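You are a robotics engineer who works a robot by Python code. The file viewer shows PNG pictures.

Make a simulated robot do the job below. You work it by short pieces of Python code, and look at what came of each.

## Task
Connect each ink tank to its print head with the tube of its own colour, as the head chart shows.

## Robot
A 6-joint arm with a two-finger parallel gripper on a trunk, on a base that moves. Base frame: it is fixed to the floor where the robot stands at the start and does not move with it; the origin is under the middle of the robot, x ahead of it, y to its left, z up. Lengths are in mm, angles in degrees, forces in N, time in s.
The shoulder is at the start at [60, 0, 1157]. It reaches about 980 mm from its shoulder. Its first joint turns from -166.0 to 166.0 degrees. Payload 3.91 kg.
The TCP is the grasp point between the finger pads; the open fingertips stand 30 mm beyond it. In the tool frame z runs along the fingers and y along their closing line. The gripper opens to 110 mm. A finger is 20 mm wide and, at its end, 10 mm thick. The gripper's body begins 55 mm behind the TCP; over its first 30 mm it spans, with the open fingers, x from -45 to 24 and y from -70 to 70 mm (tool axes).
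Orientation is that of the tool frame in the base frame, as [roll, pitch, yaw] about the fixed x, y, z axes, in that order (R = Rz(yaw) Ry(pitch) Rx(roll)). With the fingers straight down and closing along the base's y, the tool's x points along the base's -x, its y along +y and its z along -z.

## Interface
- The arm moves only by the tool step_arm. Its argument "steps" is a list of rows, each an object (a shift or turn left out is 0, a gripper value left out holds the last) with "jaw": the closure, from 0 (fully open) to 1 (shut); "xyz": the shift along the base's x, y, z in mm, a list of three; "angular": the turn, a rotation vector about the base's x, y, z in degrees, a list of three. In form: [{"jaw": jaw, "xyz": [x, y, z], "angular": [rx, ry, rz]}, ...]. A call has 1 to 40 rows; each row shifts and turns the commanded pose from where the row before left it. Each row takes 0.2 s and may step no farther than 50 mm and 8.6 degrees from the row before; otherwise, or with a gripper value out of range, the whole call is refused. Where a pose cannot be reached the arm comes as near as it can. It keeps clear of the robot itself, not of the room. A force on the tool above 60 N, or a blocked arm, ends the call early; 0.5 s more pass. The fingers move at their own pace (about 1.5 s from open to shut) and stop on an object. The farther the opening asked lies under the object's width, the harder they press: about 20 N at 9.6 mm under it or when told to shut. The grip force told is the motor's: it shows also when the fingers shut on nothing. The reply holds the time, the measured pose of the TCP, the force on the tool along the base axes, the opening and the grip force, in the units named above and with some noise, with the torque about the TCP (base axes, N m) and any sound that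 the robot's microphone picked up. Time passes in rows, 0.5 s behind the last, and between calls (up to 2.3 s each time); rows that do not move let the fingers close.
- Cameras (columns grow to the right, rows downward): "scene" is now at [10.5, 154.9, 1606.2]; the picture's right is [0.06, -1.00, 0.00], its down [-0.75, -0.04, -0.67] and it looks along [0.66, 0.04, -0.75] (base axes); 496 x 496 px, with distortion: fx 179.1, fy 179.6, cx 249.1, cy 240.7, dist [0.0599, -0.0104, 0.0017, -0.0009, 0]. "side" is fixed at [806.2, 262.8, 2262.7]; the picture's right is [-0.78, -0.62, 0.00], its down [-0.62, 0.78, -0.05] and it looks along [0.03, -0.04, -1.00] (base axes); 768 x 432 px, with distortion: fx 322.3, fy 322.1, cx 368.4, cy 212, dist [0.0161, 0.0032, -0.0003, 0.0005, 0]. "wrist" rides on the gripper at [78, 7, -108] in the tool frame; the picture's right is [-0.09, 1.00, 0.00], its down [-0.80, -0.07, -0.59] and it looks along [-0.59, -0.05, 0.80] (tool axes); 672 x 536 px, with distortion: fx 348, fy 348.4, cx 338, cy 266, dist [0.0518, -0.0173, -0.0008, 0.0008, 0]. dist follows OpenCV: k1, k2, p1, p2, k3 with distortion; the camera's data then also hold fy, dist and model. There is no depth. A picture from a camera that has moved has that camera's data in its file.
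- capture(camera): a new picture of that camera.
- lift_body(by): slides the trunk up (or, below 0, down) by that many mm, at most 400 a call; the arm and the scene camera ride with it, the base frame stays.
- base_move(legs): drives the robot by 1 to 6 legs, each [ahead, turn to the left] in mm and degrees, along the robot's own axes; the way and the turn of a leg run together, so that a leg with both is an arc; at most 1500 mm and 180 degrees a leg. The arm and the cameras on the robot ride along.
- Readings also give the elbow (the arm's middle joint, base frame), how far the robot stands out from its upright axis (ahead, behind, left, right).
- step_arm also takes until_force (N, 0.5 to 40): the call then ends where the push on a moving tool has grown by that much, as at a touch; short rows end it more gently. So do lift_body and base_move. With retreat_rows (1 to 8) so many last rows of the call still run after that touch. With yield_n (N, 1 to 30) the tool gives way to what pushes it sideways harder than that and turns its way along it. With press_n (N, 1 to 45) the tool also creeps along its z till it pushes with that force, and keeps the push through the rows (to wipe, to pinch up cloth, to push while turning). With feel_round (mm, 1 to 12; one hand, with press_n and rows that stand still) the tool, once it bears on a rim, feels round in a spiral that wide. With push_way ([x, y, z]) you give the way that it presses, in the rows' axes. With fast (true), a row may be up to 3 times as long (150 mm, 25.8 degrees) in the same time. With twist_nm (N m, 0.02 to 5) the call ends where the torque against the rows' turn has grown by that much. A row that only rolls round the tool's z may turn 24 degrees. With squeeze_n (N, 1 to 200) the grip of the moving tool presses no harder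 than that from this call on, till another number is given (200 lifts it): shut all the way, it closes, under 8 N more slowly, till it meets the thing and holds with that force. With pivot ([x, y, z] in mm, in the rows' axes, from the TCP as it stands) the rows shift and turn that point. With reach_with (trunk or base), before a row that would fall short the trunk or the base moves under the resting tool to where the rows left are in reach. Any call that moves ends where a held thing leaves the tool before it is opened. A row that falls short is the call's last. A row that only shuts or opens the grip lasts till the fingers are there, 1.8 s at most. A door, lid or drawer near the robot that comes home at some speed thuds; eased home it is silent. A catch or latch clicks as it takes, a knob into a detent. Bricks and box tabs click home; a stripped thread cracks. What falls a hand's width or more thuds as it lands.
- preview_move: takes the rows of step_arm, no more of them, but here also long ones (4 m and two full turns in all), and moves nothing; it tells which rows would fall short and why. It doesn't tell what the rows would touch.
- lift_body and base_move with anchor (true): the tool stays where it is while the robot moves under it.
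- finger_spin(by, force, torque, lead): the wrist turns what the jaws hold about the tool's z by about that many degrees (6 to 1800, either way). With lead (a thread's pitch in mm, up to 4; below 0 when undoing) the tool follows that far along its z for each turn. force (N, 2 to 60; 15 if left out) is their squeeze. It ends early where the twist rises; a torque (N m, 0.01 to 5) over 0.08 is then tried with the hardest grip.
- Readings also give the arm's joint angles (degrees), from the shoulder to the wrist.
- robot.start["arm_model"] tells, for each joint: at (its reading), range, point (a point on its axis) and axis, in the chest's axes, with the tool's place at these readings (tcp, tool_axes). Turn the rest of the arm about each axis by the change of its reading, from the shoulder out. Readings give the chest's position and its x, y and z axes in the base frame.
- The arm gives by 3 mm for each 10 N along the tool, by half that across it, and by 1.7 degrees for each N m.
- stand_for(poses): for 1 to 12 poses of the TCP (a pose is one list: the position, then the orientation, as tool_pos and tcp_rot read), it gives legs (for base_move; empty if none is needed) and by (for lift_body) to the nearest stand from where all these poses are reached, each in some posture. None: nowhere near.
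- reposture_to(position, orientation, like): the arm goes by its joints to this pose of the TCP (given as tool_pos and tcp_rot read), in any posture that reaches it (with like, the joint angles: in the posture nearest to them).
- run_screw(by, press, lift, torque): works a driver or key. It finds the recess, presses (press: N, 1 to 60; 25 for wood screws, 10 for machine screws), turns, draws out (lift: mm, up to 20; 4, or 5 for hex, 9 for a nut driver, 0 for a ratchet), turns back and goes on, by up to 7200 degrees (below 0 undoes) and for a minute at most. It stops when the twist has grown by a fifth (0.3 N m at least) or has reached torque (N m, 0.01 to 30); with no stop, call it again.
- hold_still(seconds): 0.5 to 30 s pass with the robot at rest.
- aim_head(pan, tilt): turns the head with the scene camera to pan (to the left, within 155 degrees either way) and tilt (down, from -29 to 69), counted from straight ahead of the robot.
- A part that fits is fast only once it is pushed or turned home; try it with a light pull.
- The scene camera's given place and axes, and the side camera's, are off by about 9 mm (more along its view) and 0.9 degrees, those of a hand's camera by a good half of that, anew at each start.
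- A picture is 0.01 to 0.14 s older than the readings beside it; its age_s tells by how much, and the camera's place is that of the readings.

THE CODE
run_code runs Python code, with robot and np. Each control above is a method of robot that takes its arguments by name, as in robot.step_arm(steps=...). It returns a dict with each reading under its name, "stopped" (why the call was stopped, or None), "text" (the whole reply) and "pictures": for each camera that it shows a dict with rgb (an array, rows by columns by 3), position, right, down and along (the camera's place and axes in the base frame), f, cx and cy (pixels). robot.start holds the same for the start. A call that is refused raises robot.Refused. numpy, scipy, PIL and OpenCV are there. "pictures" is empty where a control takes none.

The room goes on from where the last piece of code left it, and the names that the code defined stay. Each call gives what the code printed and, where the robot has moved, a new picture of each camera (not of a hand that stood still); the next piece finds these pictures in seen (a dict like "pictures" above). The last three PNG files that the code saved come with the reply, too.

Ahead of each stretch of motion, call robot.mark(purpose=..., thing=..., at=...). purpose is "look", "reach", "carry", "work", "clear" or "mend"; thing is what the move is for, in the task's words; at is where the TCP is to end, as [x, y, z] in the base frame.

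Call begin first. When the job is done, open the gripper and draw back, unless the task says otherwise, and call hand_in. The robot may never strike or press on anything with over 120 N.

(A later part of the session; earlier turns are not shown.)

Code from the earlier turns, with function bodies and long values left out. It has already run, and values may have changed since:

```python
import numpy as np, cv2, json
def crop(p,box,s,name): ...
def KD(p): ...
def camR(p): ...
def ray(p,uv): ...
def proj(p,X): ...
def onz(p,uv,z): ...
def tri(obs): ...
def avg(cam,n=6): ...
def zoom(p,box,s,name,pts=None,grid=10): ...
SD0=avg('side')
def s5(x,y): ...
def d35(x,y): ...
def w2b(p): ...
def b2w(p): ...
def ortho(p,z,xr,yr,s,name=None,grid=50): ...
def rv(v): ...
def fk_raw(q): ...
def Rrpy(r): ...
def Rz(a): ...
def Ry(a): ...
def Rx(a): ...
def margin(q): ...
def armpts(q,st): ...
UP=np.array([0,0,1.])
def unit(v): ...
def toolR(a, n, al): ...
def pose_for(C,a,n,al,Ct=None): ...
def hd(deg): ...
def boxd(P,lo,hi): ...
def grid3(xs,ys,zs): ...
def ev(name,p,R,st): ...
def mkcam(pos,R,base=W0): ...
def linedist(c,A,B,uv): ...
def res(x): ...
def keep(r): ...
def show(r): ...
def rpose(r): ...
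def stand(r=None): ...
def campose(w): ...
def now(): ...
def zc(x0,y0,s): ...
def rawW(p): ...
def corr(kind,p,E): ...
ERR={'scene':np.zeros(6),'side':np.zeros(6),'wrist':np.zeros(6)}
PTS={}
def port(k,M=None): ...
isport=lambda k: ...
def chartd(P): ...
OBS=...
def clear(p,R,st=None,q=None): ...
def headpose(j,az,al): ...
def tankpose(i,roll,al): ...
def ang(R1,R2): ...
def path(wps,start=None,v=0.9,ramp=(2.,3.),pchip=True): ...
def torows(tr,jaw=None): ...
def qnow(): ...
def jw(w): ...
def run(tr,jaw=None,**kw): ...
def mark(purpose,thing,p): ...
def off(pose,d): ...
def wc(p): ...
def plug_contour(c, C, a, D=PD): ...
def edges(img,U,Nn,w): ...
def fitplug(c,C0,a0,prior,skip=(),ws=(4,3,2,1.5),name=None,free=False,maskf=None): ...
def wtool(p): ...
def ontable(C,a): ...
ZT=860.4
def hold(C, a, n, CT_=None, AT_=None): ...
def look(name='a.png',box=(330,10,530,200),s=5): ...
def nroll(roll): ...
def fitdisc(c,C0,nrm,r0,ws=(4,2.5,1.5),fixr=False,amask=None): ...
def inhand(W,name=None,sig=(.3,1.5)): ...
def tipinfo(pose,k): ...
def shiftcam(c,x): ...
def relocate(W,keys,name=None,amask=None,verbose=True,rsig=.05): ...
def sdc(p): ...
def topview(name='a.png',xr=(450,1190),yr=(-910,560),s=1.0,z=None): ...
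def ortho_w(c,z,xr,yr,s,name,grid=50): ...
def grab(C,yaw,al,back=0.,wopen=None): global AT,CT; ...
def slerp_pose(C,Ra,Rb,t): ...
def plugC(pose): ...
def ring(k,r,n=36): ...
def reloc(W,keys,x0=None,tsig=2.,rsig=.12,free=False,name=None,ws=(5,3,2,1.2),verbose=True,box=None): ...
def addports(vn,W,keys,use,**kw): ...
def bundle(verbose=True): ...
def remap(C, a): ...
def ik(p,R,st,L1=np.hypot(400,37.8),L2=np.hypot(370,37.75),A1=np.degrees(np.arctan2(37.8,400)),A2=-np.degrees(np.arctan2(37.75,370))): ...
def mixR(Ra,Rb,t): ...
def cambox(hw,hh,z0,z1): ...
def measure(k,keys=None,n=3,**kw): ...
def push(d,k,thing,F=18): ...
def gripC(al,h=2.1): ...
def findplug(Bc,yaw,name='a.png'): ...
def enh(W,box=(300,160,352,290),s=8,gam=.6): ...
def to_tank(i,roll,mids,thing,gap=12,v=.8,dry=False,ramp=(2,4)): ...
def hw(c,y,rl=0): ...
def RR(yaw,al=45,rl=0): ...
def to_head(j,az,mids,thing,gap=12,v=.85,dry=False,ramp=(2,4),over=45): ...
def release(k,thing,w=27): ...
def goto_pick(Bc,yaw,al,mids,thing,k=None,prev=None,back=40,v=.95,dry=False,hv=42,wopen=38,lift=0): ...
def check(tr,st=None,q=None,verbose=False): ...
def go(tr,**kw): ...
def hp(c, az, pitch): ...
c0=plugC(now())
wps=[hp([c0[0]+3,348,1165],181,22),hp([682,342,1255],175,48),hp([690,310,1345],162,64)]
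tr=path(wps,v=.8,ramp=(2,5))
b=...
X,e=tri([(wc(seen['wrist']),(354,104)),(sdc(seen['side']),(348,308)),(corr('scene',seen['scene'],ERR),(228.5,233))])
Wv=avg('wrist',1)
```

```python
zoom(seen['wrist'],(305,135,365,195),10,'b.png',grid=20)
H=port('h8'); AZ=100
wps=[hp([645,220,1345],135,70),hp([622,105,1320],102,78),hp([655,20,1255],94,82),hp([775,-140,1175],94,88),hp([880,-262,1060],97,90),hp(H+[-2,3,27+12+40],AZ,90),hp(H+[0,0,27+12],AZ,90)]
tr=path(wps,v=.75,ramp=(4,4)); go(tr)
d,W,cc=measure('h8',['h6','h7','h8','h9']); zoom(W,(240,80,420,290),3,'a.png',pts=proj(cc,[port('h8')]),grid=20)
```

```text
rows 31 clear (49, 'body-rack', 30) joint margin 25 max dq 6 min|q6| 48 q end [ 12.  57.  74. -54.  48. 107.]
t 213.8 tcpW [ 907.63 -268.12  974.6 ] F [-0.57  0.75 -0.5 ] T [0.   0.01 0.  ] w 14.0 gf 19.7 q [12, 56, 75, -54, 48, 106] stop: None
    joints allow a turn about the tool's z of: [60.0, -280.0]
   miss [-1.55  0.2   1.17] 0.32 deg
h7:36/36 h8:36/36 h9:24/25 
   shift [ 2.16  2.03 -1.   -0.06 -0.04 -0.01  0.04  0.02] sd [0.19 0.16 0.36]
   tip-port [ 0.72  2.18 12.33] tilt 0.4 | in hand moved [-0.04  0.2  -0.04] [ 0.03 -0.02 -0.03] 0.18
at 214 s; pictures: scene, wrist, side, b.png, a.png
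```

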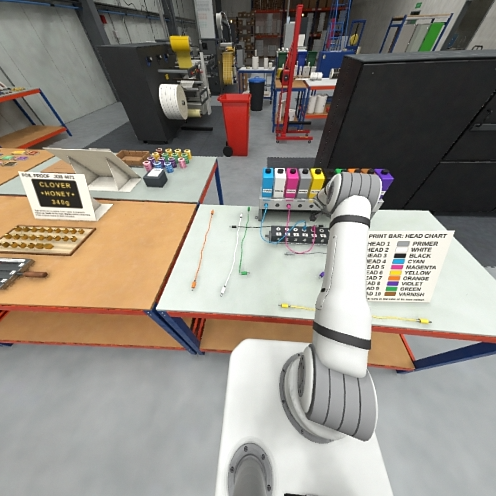

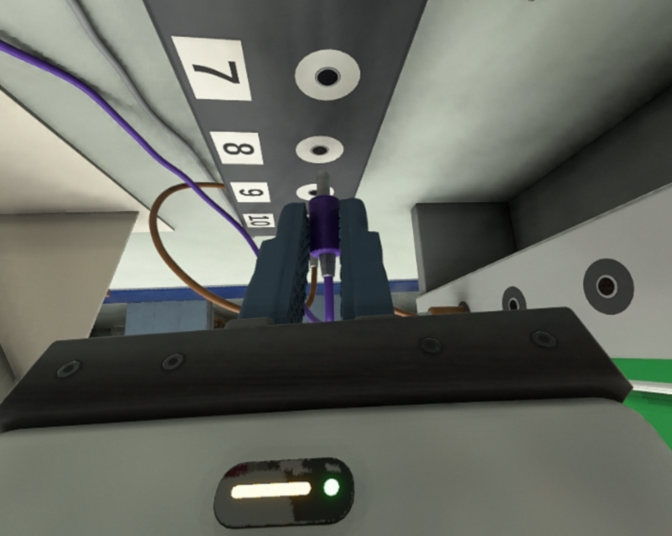

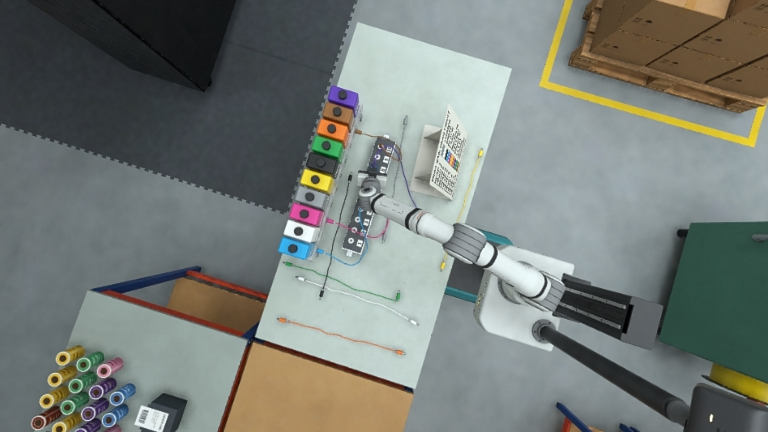

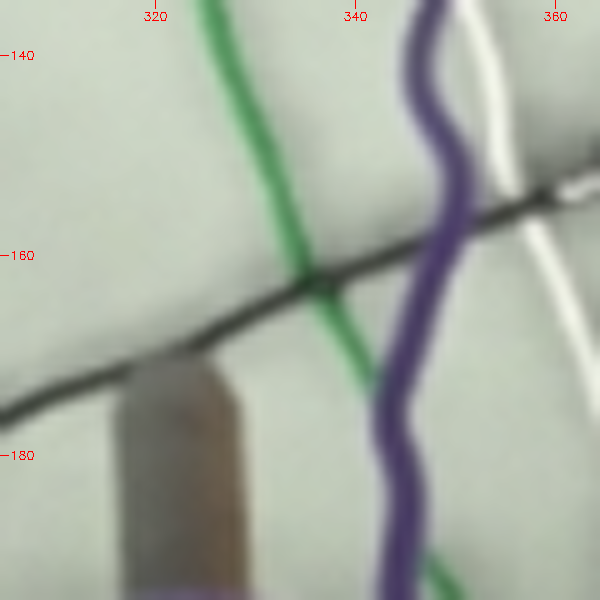

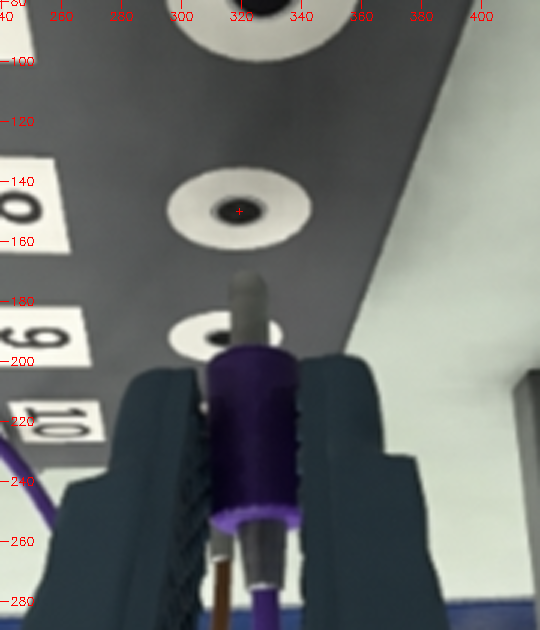

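```python
r=push(d,'h8','violet tube into head 8')
d,W,cc=measure('h8',['h6','h7'])
sc=avg('scene',3); zoom(sc,(260,200,400,310),7,'a.png',grid=20)
SD=topview('b.png',xr=(450,1050),yr=(-550,150),s=1.3)
```

```text
t 217.7 tcpW [ 907.35 -272.19  948.5 ] F [ 2.54  0.74 -4.4 ] T [ 0.03 -0.08  0.04] w 14.0 gf 19.9 q [12, 59, 75, -56, 46, 109] stop: None
    mean force: [1.52, 1.84, -2.88]
    joints allow a turn about the tool's z of: [60.0, -280.0]
    a touch in row 14; it went on from row 17
    heard: snap
h6:19/19 h7:36/36 
   shift [ 0.1   1.03 -0.6  -0.06 -0.02  0.03  0.07  0.03] sd [0.15 0.11 0.24]
   tip-port [  0.12   0.28 -14.35] tilt 0.6 | in hand moved [-0.31  0.67 -0.38] [-0.01  0.06  0.  ] 0.22
at 218 s; pictures: scene, wrist, side, a.png, b.png
```

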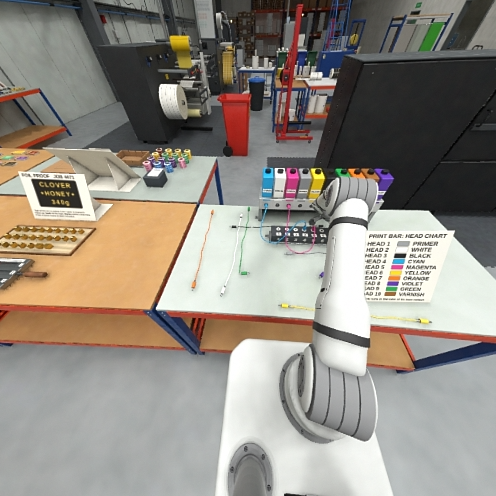

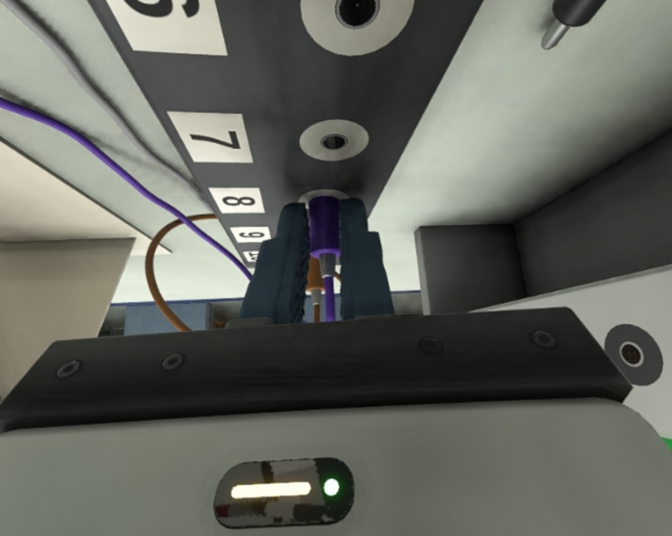

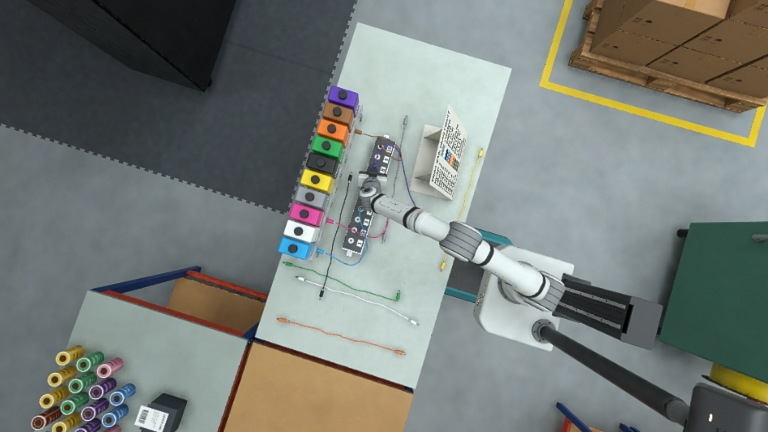

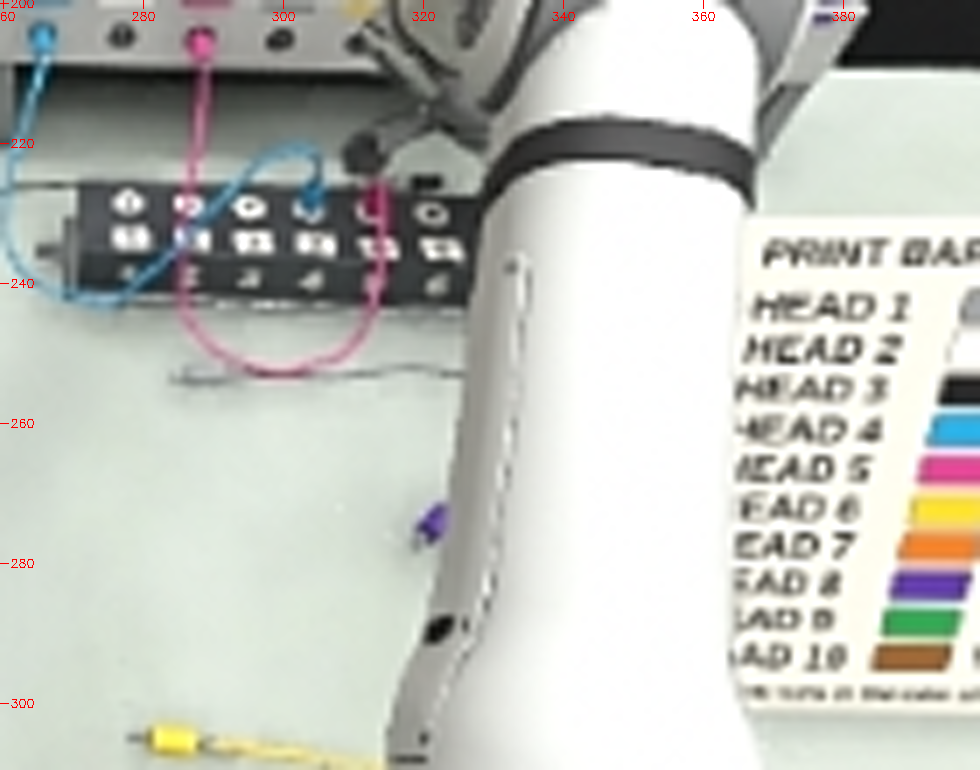

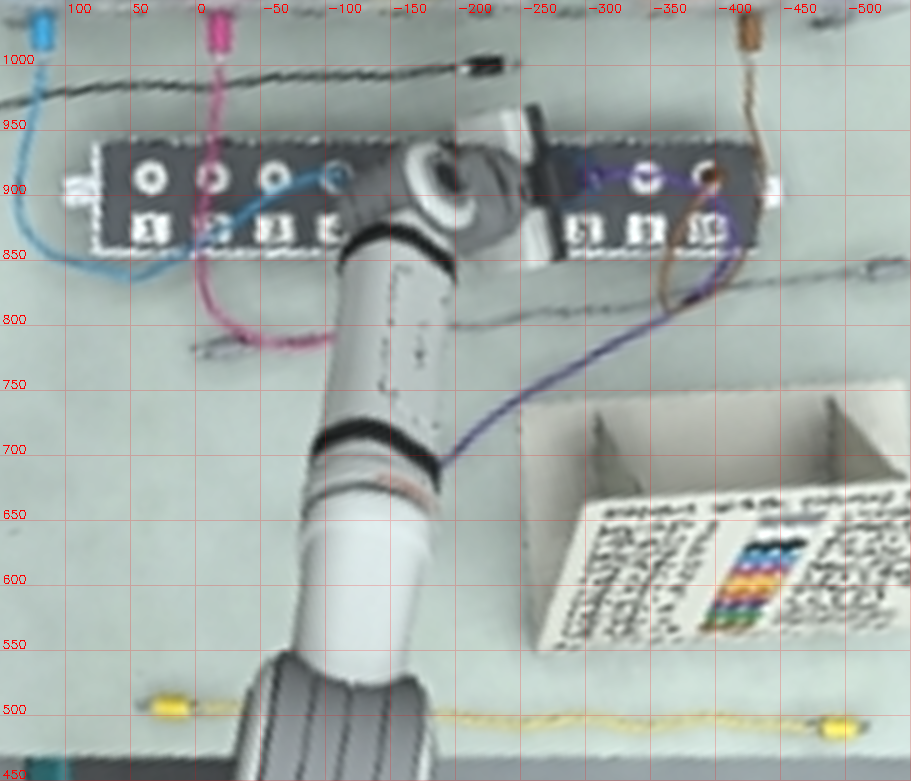

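```python
c=corr('scene',sc,ERR); f=zc(260,200,7); q=onz(c,[f(433,523),f(417,547)],ZT+7); print(q,np.degrees(np.arctan2(*(q[1]-q[0])[1::-1])))
Bc=q[0]; st=stand()
for al in (45,50,55):
    o=[]
    for yaw in (140,150,160,170,180):
        p,R=pose_for(Bc,hd(yaw),UP,al); qq=ik(p,R,st)[0]; o.append((yaw,clear(p,R,st,qq)))
    print(al,o)
for al in (45,50,55):
    for roll in (5,10,15,20): ev('t10 %d %d'%(al,roll),*tankpose(10,roll,al),st)
```

```text
[[ 664.69 -162.77  867.4 ]
 [ 645.68 -148.74  867.4 ]] 143.56972280203712
45 [(140, (-17, 'fore-chart')), (150, (0, 'body-chart')), (160, (0, 'body-chart')), (170, (5, 'body-chart')), (180, (15, 'body-chart'))]
50 [(140, (-15, 'flange-chart')), (150, (0, 'body-chart')), (160, (0, 'body-chart')), (170, (4, 'body-chart')), (180, (15, 'body-chart'))]
55 [(140, (-12, 'flange-chart')), (150, (0, 'body-chart')), (160, (0, 'body-chart')), (170, (3, 'body-chart')), (180, (16, 'body-chart'))]
t10 45 5 [([36, 69, 44, 41, 33, 115], 42), ([36, 69, 44, -139, -33, -65], 25)] (32, 'fing-rack')
t10 45 10 [([35, 67, 48, 40, 27, 112], 46), ([35, 67, 48, -140, -27, -68], 24)] (32, 'fing-rack')
t10 45 15 [([34, 66, 52, 39, 22, 109], 50), ([34, 66, 52, -141, -22, -71], 23)] (32, 'fing-rack')
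t10 45 20 [([33, 65, 55, 38, 16, 107], 53), ([33, 65, 55, -142, -16, -73], 22)] (32, 'fing-rack')
t10 50 5 [([35, 71, 37, 29, 39, 126], 35), ([35, 71, 37, -151, -39, -54], 13)] (30, 'fing-rack')
t10 50 10 [([34, 69, 43, 27, 32, 125], 41), ([34, 69, 43, -153, -32, -55], 11)] (30, 'fing-rack')
t10 50 15 [([33, 67, 47, 23, 27, 125], 45), ([33, 67, 47, -157, -27, -55], 7)] (30, 'fing-rack')
t10 50 20 [([32, 66, 51, 18, 21, 127], 45), ([32, 66, 51, -162, -21, -53], 2)] (30, 'fing-rack')
t10 55 5 [([34, 75, 27, 21, 47, 135], 25), ([34, 75, 27, -159, -47, -45], 5)] (23, 'cam-rack')
t10 55 10 [([33, 72, 35, 17, 40, 135], 33), ([33, 72, 35, -163, -40, -45], 1)] (23, 'cam-rack')
t10 55 15 [([32, 69, 41, 12, 34, 136], 36)] (23, 'cam-rack')
t10 55 20 [([31, 67, 45, 6, 28, 139], 33)] (23, 'cam-rack')
at 218 s; pictures: none, as the robot has not moved
```

```python
print('rib',onz(sdc(SD0),[d35(612,590),d35(644,446)],866), 'foot',onz(sdc(SD0),[d35(595,631),d35(646,401)],864))
def chartd(P):
    Q=(P-[549,-262,0])@Rz(3.8)
    a=np.array([0,860.]);b=np.array([148,1128.]);c=np.array([195,860.]);m=np.array([135,1100.])
    p=Q[:,[0,2]]
    def seg(u,v):
        t=np.clip((p-u)@(v-u)/((v-u)@(v-u)),0,1); return np.linalg.norm(p-u-t[:,None]*(v-u),axis=1)
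    dy=lambda y0,y1:np.maximum(np.maximum(Q[:,1]-y0,y1-Q[:,1]),0)
    d1=np.hypot(np.minimum(seg(a,b),seg(a,c)),dy(1,-301))-3
    d=np.minimum(np.minimum(seg(a,m),seg(m,c)),seg(a,c))
    cr=lambda u,v:(v[0]-u[0])*(p[:,1]-u[1])-(v[1]-u[1])*(p[:,0]-u[0])
    d[(cr(a,m)<0)&(cr(m,c)<0)&(cr(c,a)<0)]=0
    return np.minimum(d1,np.hypot(d,dy(-45,-255)))
OBS['chart']=chartd
for al in (45,50,55):
    o=[]
    for yaw in (145,155,165,175):
        p,R=pose_for(Bc,hd(yaw),UP,al); qq=ik(p,R,st)[0]; o.append((yaw,clear(p,R,st,qq)))
    print(al,o)
mids=[([850,-180,1080],.3),([735,-140,1040],.8)]
tr=goto_pick(Bc,163,47,mids,'violet tube, loose end','h8','violet tube',back=35,lift=20,dry=True)
```

```text
rib [[ 730.45 -304.83  866.  ]
 [ 745.46 -489.4   866.  ]] foot [[ 735.37 -250.    864.  ]
 [ 759.59 -545.19  864.  ]]
45 [(145, (-9, 'fore-chart')), (155, (15, 'fore-chart')), (165, (35, 'body-chart')), (175, (36, 'body-chart'))]
50 [(145, (-6, 'fore-chart')), (155, (16, 'fore-chart')), (165, (38, 'fore-chart')), (175, (43, 'body-chart'))]
55 [(145, (-3, 'fore-chart')), (155, (17, 'fore-chart')), (165, (38, 'fore-chart')), (175, (50, 'body-chart'))]
rows 17 clear (39, 'body-chart', 16) joint margin 33 max dq 12 min|q6| 47 q end [19. 56. 85. -1. 82. -1.]
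grasp [([19, 60, 84, -1, 78, -1], 37)] (34, 'fore-chart')
at 218 s; pictures: none, as the robot has not moved
```

```python
goto_pick(Bc,163,47,mids,'violet tube, loose end','h8','violet tube',back=35,lift=20,wopen=42)
C,yaw,W=findplug(Bc,144)
```

```text
rows 17 clear (39, 'body-chart', 16) joint margin 33 max dq 12 min|q6| 47 q end [19. 56. 85. -1. 82. -1.]
grasp [([19, 60, 84, -1, 78, -1], 37)] (34, 'fore-chart')
t 222.4 tcpW [ 686.84 -169.74  933.4 ] F [0.13 1.45 0.2 ] T [-0.01 -0.01  0.01] w 41.6 gf 0.0 q [19, 56, 85, -1, 82, -1] stop: None
    joints allow a turn about the tool's z of: [170.0, -170.0]
   miss [ 0.67 -0.36  0.29] 0.47 deg
plug [ 666.22 -165.41  867.4 ] yaw 136.9 err 0.09 48
at 222 s; pictures: scene, wrist, side, a.png
```

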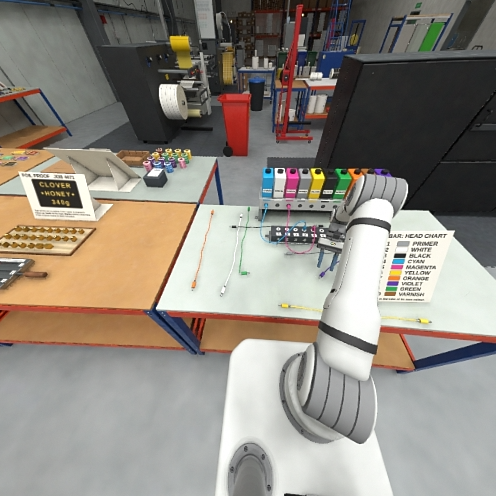

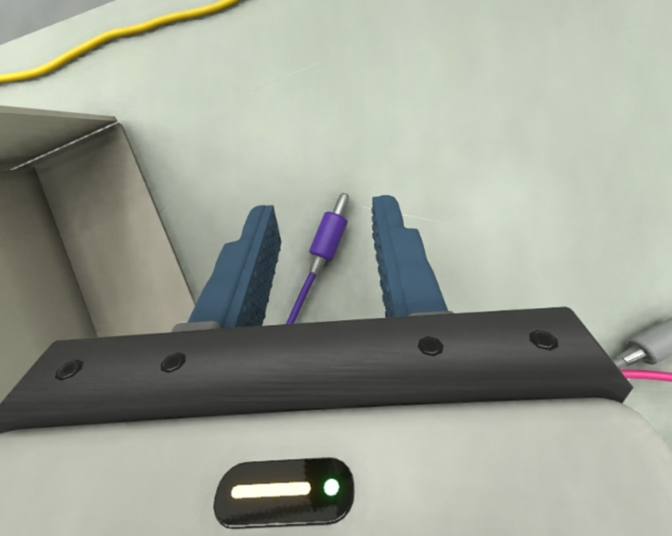

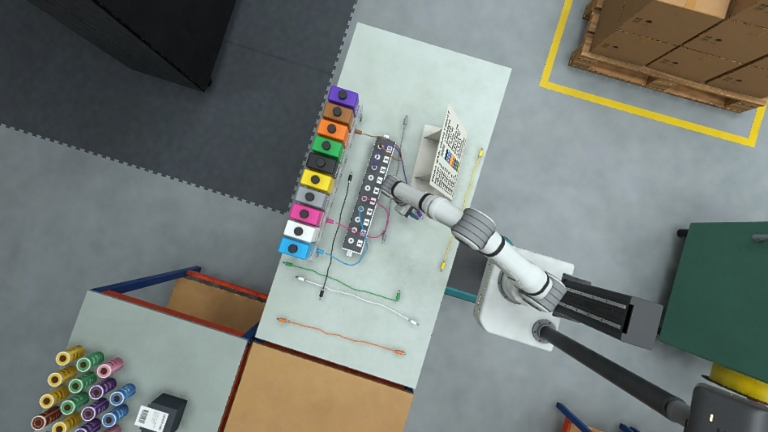

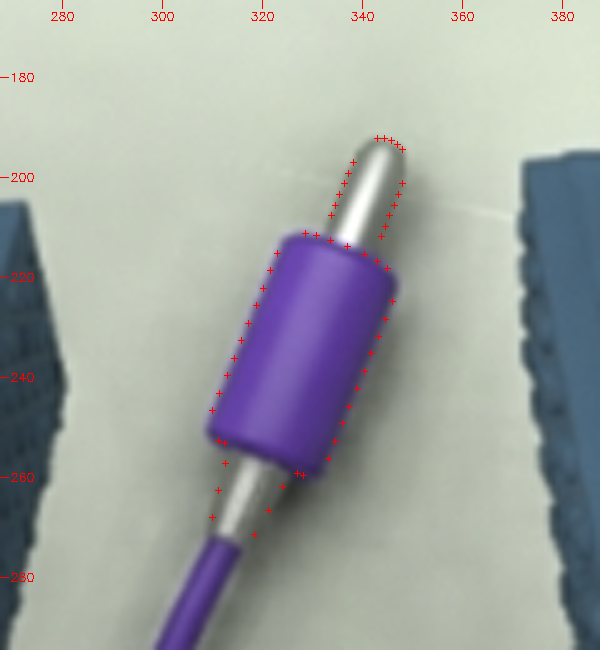

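```python
ev('g',*pose_for(C,hd(159),UP,47),stand())
W=grab(C,159,47)
```

```text
g [([20, 61, 84, 1, 79, 1], 36)] (23, 'fore-chart')
t 227.0 tcpW [ 683.83 -170.61  889.3 ] F [-0.27 -0.43  1.  ] T [0.02 0.02 0.02] w 13.6 gf 19.9 q [20, 60, 84, 1, 78, 1] stop: None
    joints allow a turn about the tool's z of: [170.0, -170.0]
    a touch in row 15; it went on from row 17
corner z 861.7 CT [-0.53 -0.28 32.2 ] AT [ 0.73 -0.01  0.68] e 0.17 22 front gap 6.1
at 227 s; pictures: scene, wrist, side, a.png
```

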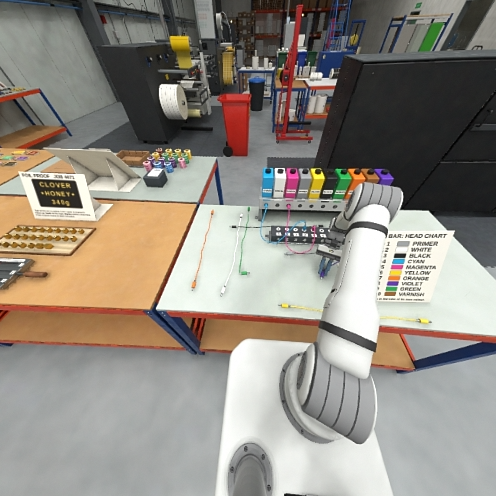

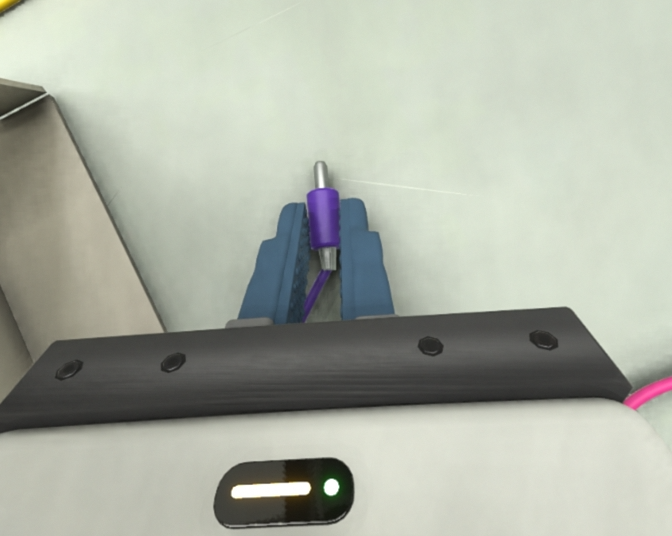

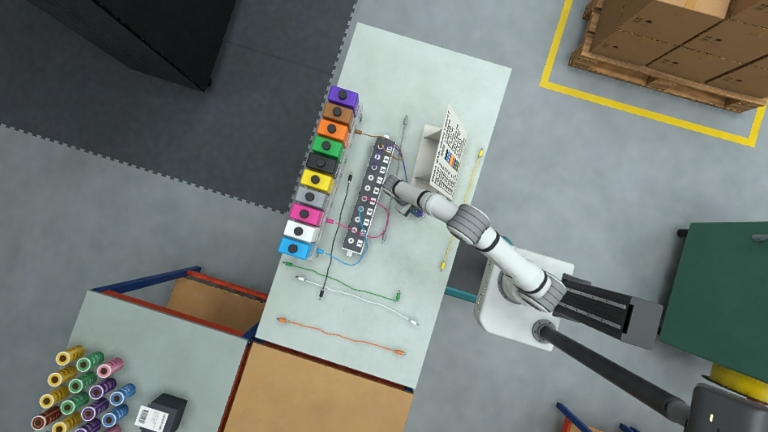

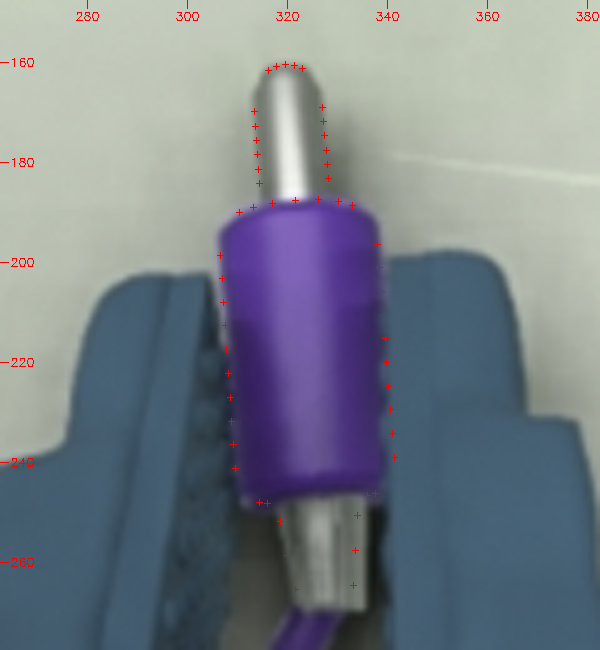

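```python
c0=plugC(now())
mids=[(c0+[15,20,70],156,0),([770,-140,1075],118,0),([865,-245,1120],62,4),([915,-385,1070],15,9)]
tr=to_tank(10,10,mids,'violet tube to its tank',dry=True,v=.9)
assert check(tr) is not None
to_tank(10,10,mids,'violet tube to its tank',v=.9)
d,W,cc=measure('t10',['t7','t8','t10'])
```

```text
rows 27 clear (26, 'wrist-chart', 23) joint margin 18 max dq 7 min|q6| 24 q end [ 36.  63.  56.  41.  26. 110.]
rows 27 clear (26, 'wrist-chart', 23) joint margin 18 max dq 7 min|q6| 24 q end [ 36.  63.  56.  41.  26. 110.]
rows 27 clear (26, 'wrist-chart', 23) joint margin 18 max dq 7 min|q6| 24 q end [ 36.  63.  56.  41.  26. 110.]
t 232.9 tcpW [ 962.21 -448.35 1010.4 ] F [ 0.62 -0.35 -0.4 ] T [ 0.    0.01 -0.02] w 13.6 gf 19.8 q [35, 62, 58, 42, 25, 108] stop: None
    joints allow a turn about the tool's z of: [60.0, -280.0]
   miss [-0.91  2.86 -0.71] 0.26 deg
t8:22/22 t10:36/36 
   shift [ 0.15 -0.13 -0.15  0.03 -0.06 -0.05  0.01  0.01] sd [0.28 0.34 0.2 ]
   tip-port [-12.68   2.86  -0.95] tilt 0.4 | in hand moved [-0.01  0.3  -0.1 ] [ 0.01 -0.02 -0.01] 0.15
at 233 s; pictures: scene, wrist, side
```

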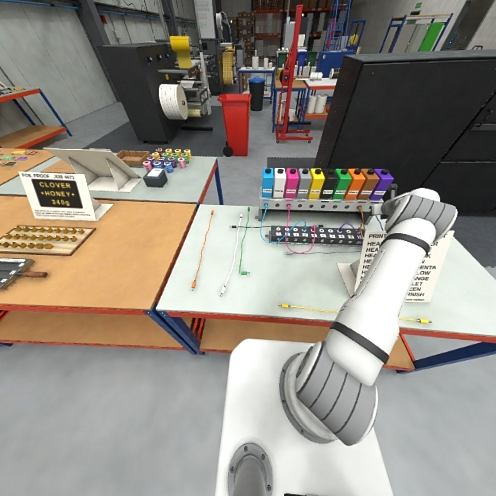

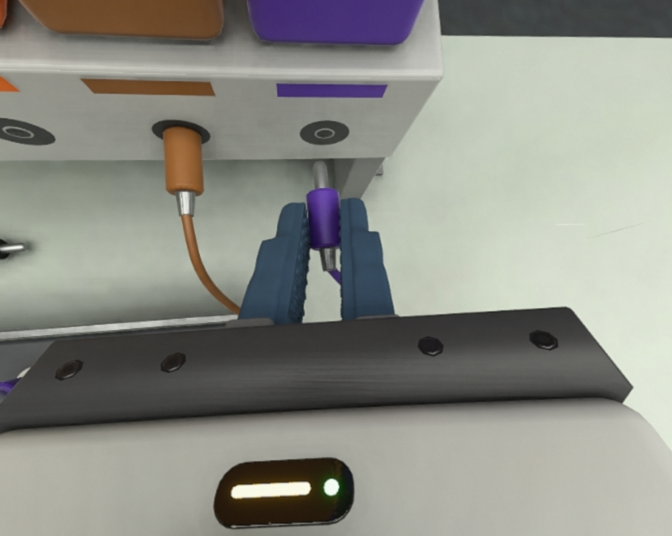

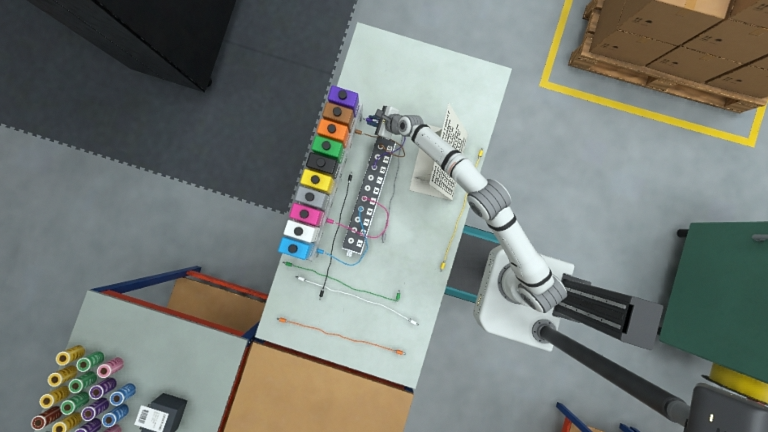

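```python
r=push(d,'t10','violet tube into its tank')
d,W,cc=measure('t10',['t7','t8'])
```

```text
t 236.7 tcpW [ 989.6  -452.92 1011.5 ] F [ 3.65 -0.55 -0.5 ] T [0.02 0.   0.01] w 13.6 gf 19.4 q [34, 67, 48, 35, 28, 117] stop: None
    mean force: [1.43, 2.66, -1.45]
    joints allow a turn about the tool's z of: [50.0, -290.0]
    a touch in row 13; it went on from row 17
    heard: snap
t8:20/20 
   shift [ 1.82 -0.52  0.18 -0.   -0.02 -0.01  0.   -0.  ] sd [0.64 0.95 1.45]
   tip-port [14.77  0.28  0.53] tilt 0.5 | in hand moved [-0.34  0.56 -0.39] [ 0.03 -0.02 -0.03] 0.15
at 237 s; pictures: scene, wrist, side
```

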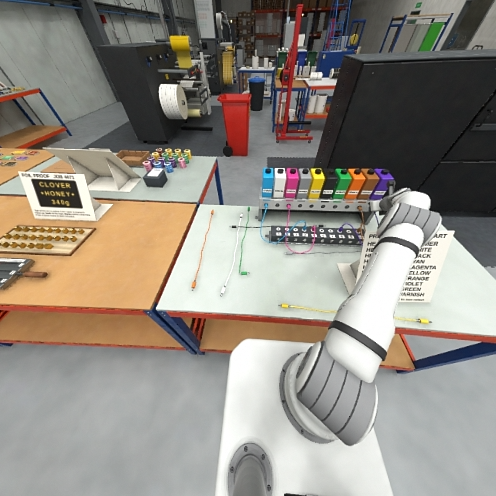

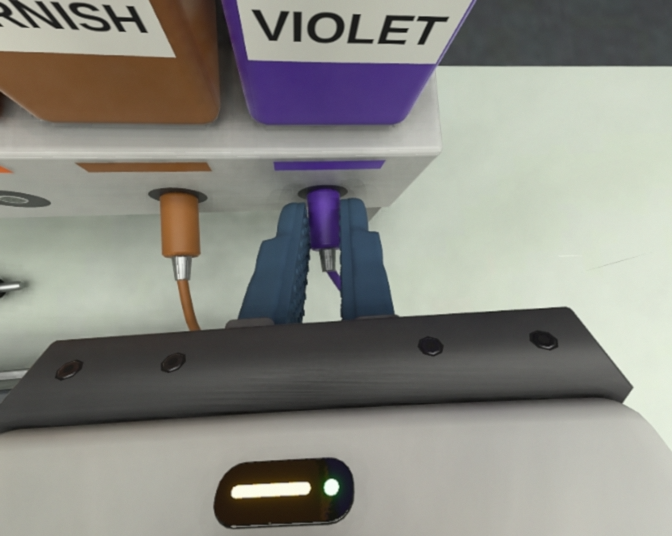

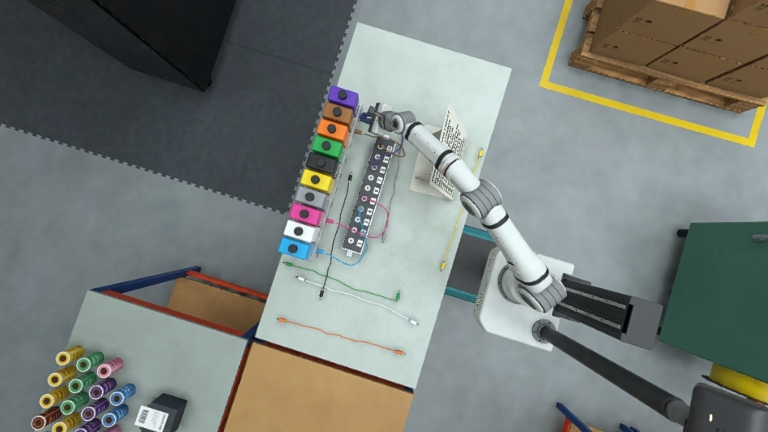

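```python
SD=topview('a.png',xr=(740,1060),yr=(-520,160),s=2.2,z=950)
sc=avg('scene',4); zoom(sc,(255,190,385,260),10,'b.png',grid=20)
```

```text
at 237 s; pictures: a.png, b.png
```

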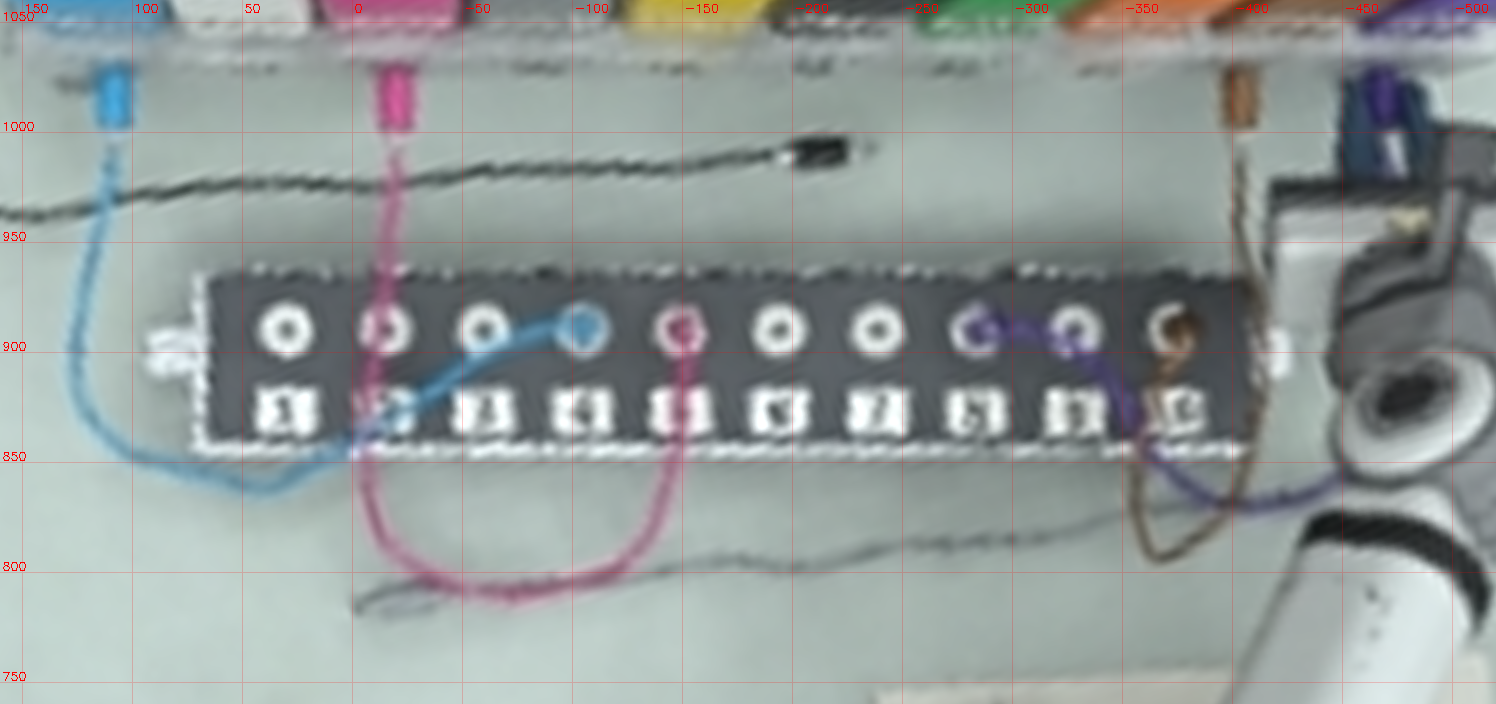

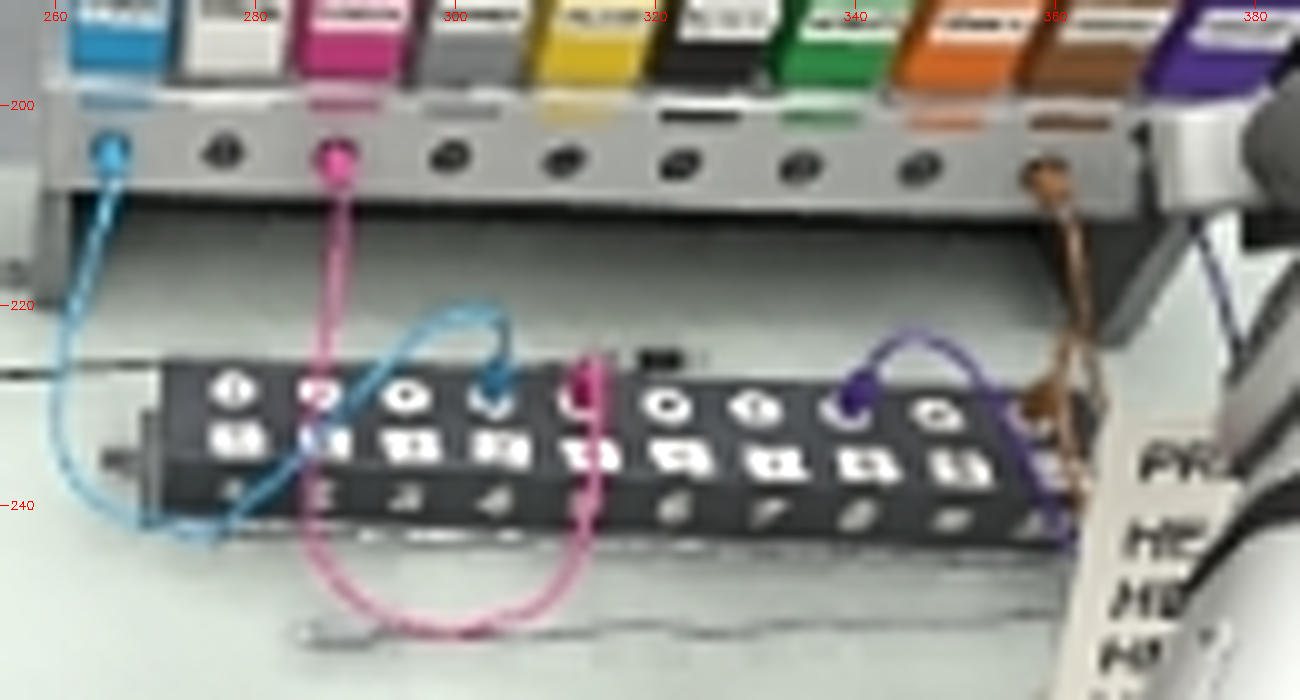

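```python
st=stand(); Bc=PTS['bkL'].copy()
for al in (45,50,55):
    o=[]
    for yaw in (70,80,91):
        p,R=pose_for(Bc,hd(yaw),UP,al); qq=ik(p,R,st); o.append((yaw,qq[0].round().tolist(),clear(p,R,st,qq[0])) if qq else 'x')
    print(al,o)
mids=[([925,-330,1105],.12),([880,0,1110],.5),([915,200,1030],.9)]
tr=goto_pick(Bc,80,50,mids,'black tube','t10','violet tube',back=25,lift=18,dry=True)
```

```text
45 [(70, [-12.0, 70.0, 63.0, 66.0, 41.0, 72.0], (34, 'body-rack')), (80, [-11.0, 74.0, 53.0, 58.0, 51.0, 73.0], (14, 'body-rack')), (91, [-10.0, 81.0, 38.0, 51.0, 63.0, 74.0], (-1, 'wrist-rack'))]
50 [(70, [-13.0, 70.0, 61.0, 57.0, 40.0, 81.0], (35, 'body-rack')), (80, [-12.0, 74.0, 52.0, 51.0, 50.0, 80.0], (16, 'body-rack')), (91, [-11.0, 80.0, 38.0, 46.0, 62.0, 78.0], (2, 'wrist-rack'))]
55 [(70, [-14.0, 70.0, 58.0, 47.0, 40.0, 91.0], (34, 'body-rack')), (80, [-13.0, 74.0, 50.0, 43.0, 50.0, 87.0], (20, 'body-rack')), (91, [-12.0, 80.0, 37.0, 40.0, 62.0, 83.0], (7, 'wrist-rack'))]
rows 21 clear (14, 'body-rack', 20) joint margin 45 max dq 10 min|q6| 25 q end [-11.  69.  55.  50.  51.  81.]
grasp [([-12, 74, 52, 51, 50, 80], 44), ([-12, 74, 52, -129, -50, -100], 35)] (16, 'body-rack')
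at 237 s; pictures: none, as the robot has not moved
```

```python
goto_pick(Bc,73,45,mids,'black tube','t10','violet tube',back=25,lift=18,wopen=42)
C,yaw,W=findplug(Bc,91)
```

```text
rows 21 clear (28, 'body-rack', 20) joint margin 43 max dq 10 min|q6| 24 q end [-11.  66.  63.  62.  45.  75.]
grasp [([-11, 71, 60, 64, 44, 72], 47), ([-11, 71, 60, -116, -44, -108], 47)] (29, 'body-rack')
t 242.2 tcpW [956.91 261.55 932.1 ] F [ 0.46  0.36 -0.7 ] T [ 0.03 -0.03 -0.01] w 41.5 gf 0.1 q [-11, 66, 64, 62, 44, 75] stop: None
    joints allow a turn about the tool's z of: [90.0, -240.0]
   miss [-0.32 -1.04 -1.17] 0.32 deg
plug [964.32 286.67 867.4 ] yaw 91.4 err 0.05 48
at 242 s; pictures: scene, wrist, side, a.png
```

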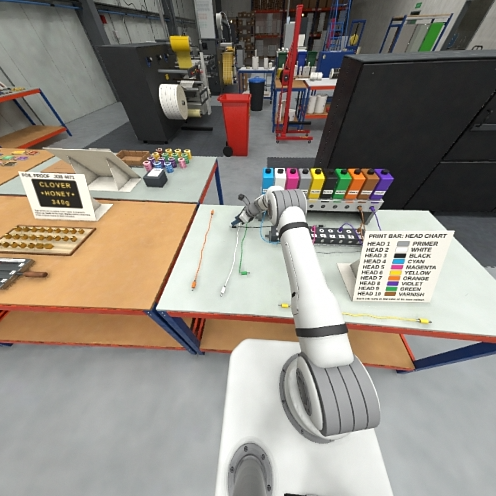

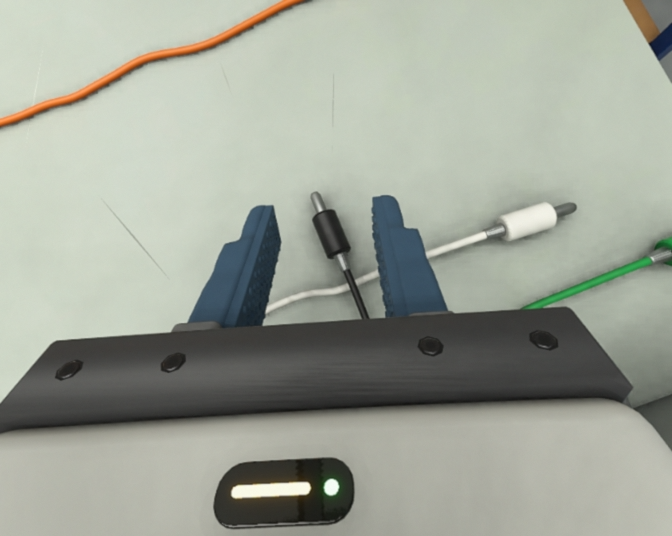

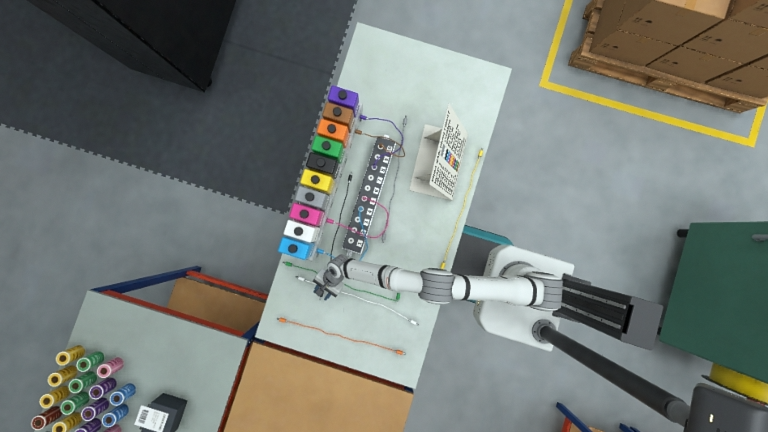

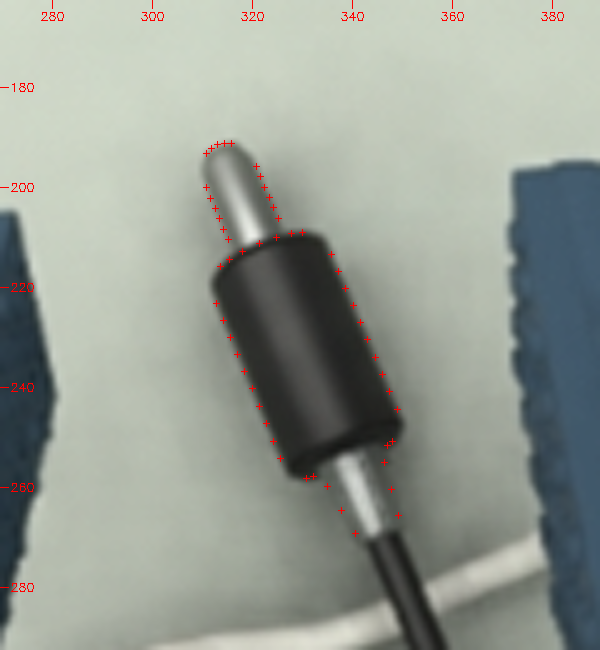

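```python
W=grab(C,75,45)
c0=plugC(now())
wps=[hw(c0+[-18,45,35],80),hw([880,420,1000],90),hw([820,450,1140],92),hw([780,420,1280],86),hw([755,355,1400],76)]
tr=path(wps,v=.8,ramp=(3,7)); q=check(tr)
```

```text
t 247.1 tcpW [960.87 267.63 887.5 ] F [-0.16 -0.69  0.6 ] T [-0.01 -0.04 -0.01] w 13.8 gf 20.0 q [-11, 72, 59, 63, 45, 72] stop: None
    joints allow a turn about the tool's z of: [100.0, -240.0]
    a touch in row 16; it went on from row 17
corner z 860.3 CT [-1.52  0.01 31.7 ] AT [0.71 0.02 0.71] e 0.14 24 front gap 5.4
rows 22 clear (25, 'body-rack', 0) joint margin 47 max dq 4 min|q6| 46 q end [-23.  17.  73.  39.  64. 118.]
at 247 s; pictures: scene, wrist, side, a.png
```

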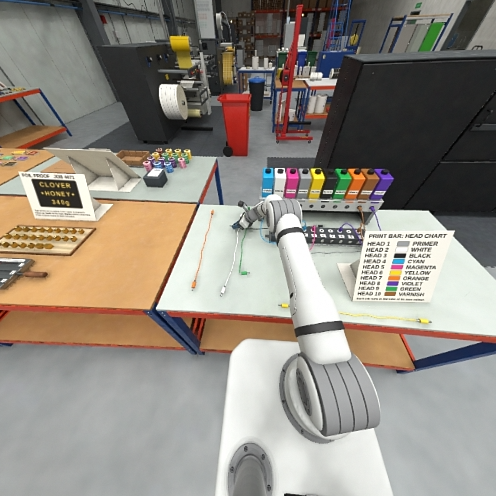

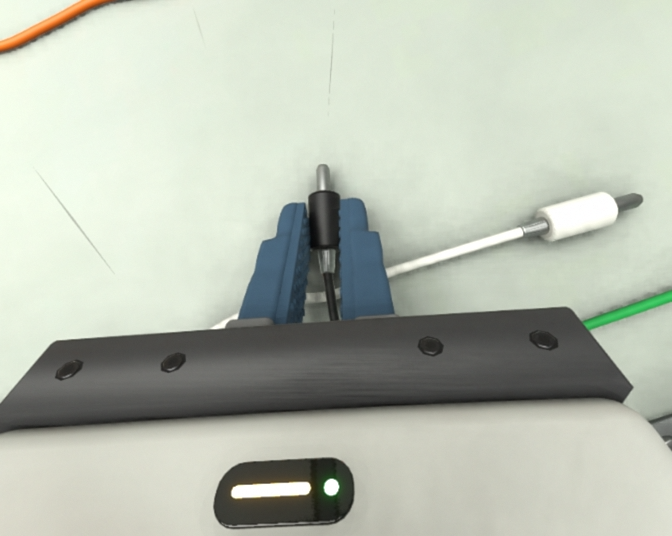

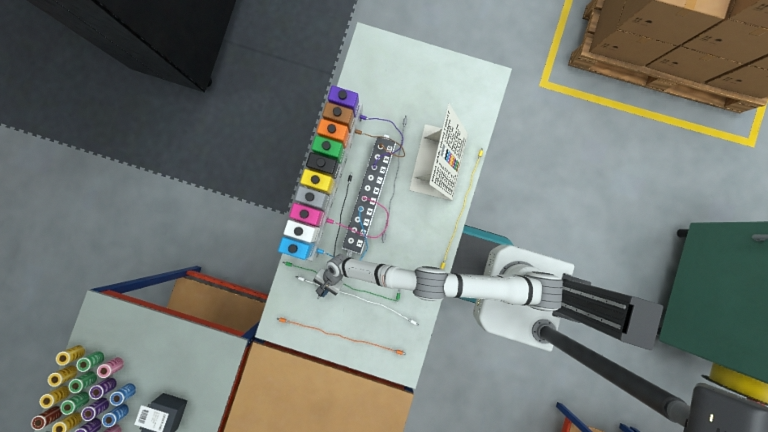

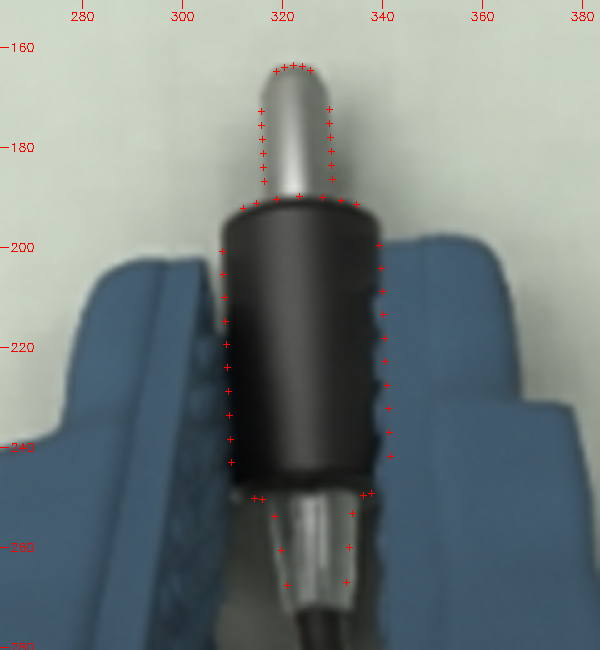

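```python
mark('carry','black tube to its tank',tankpose(6,-15,45)[0]); r=go(tr)
```

```text
rows 22 clear (25, 'body-rack', 0) joint margin 47 max dq 4 min|q6| 46 q end [-23.  17.  73.  39.  64. 118.]
t 251.9 tcpW [ 748.4   332.58 1424.2 ] F [0.61 0.19 0.  ] T [ 0.01 -0.01 -0.03] w 13.7 gf 19.5 q [-23, 16, 73, 38, 65, 119] stop: None
    joints allow a turn about the tool's z of: [50.0, -290.0]
   miss [-1.37 -0.62  1.62] 0.54 deg
at 252 s; pictures: scene, wrist, side
```

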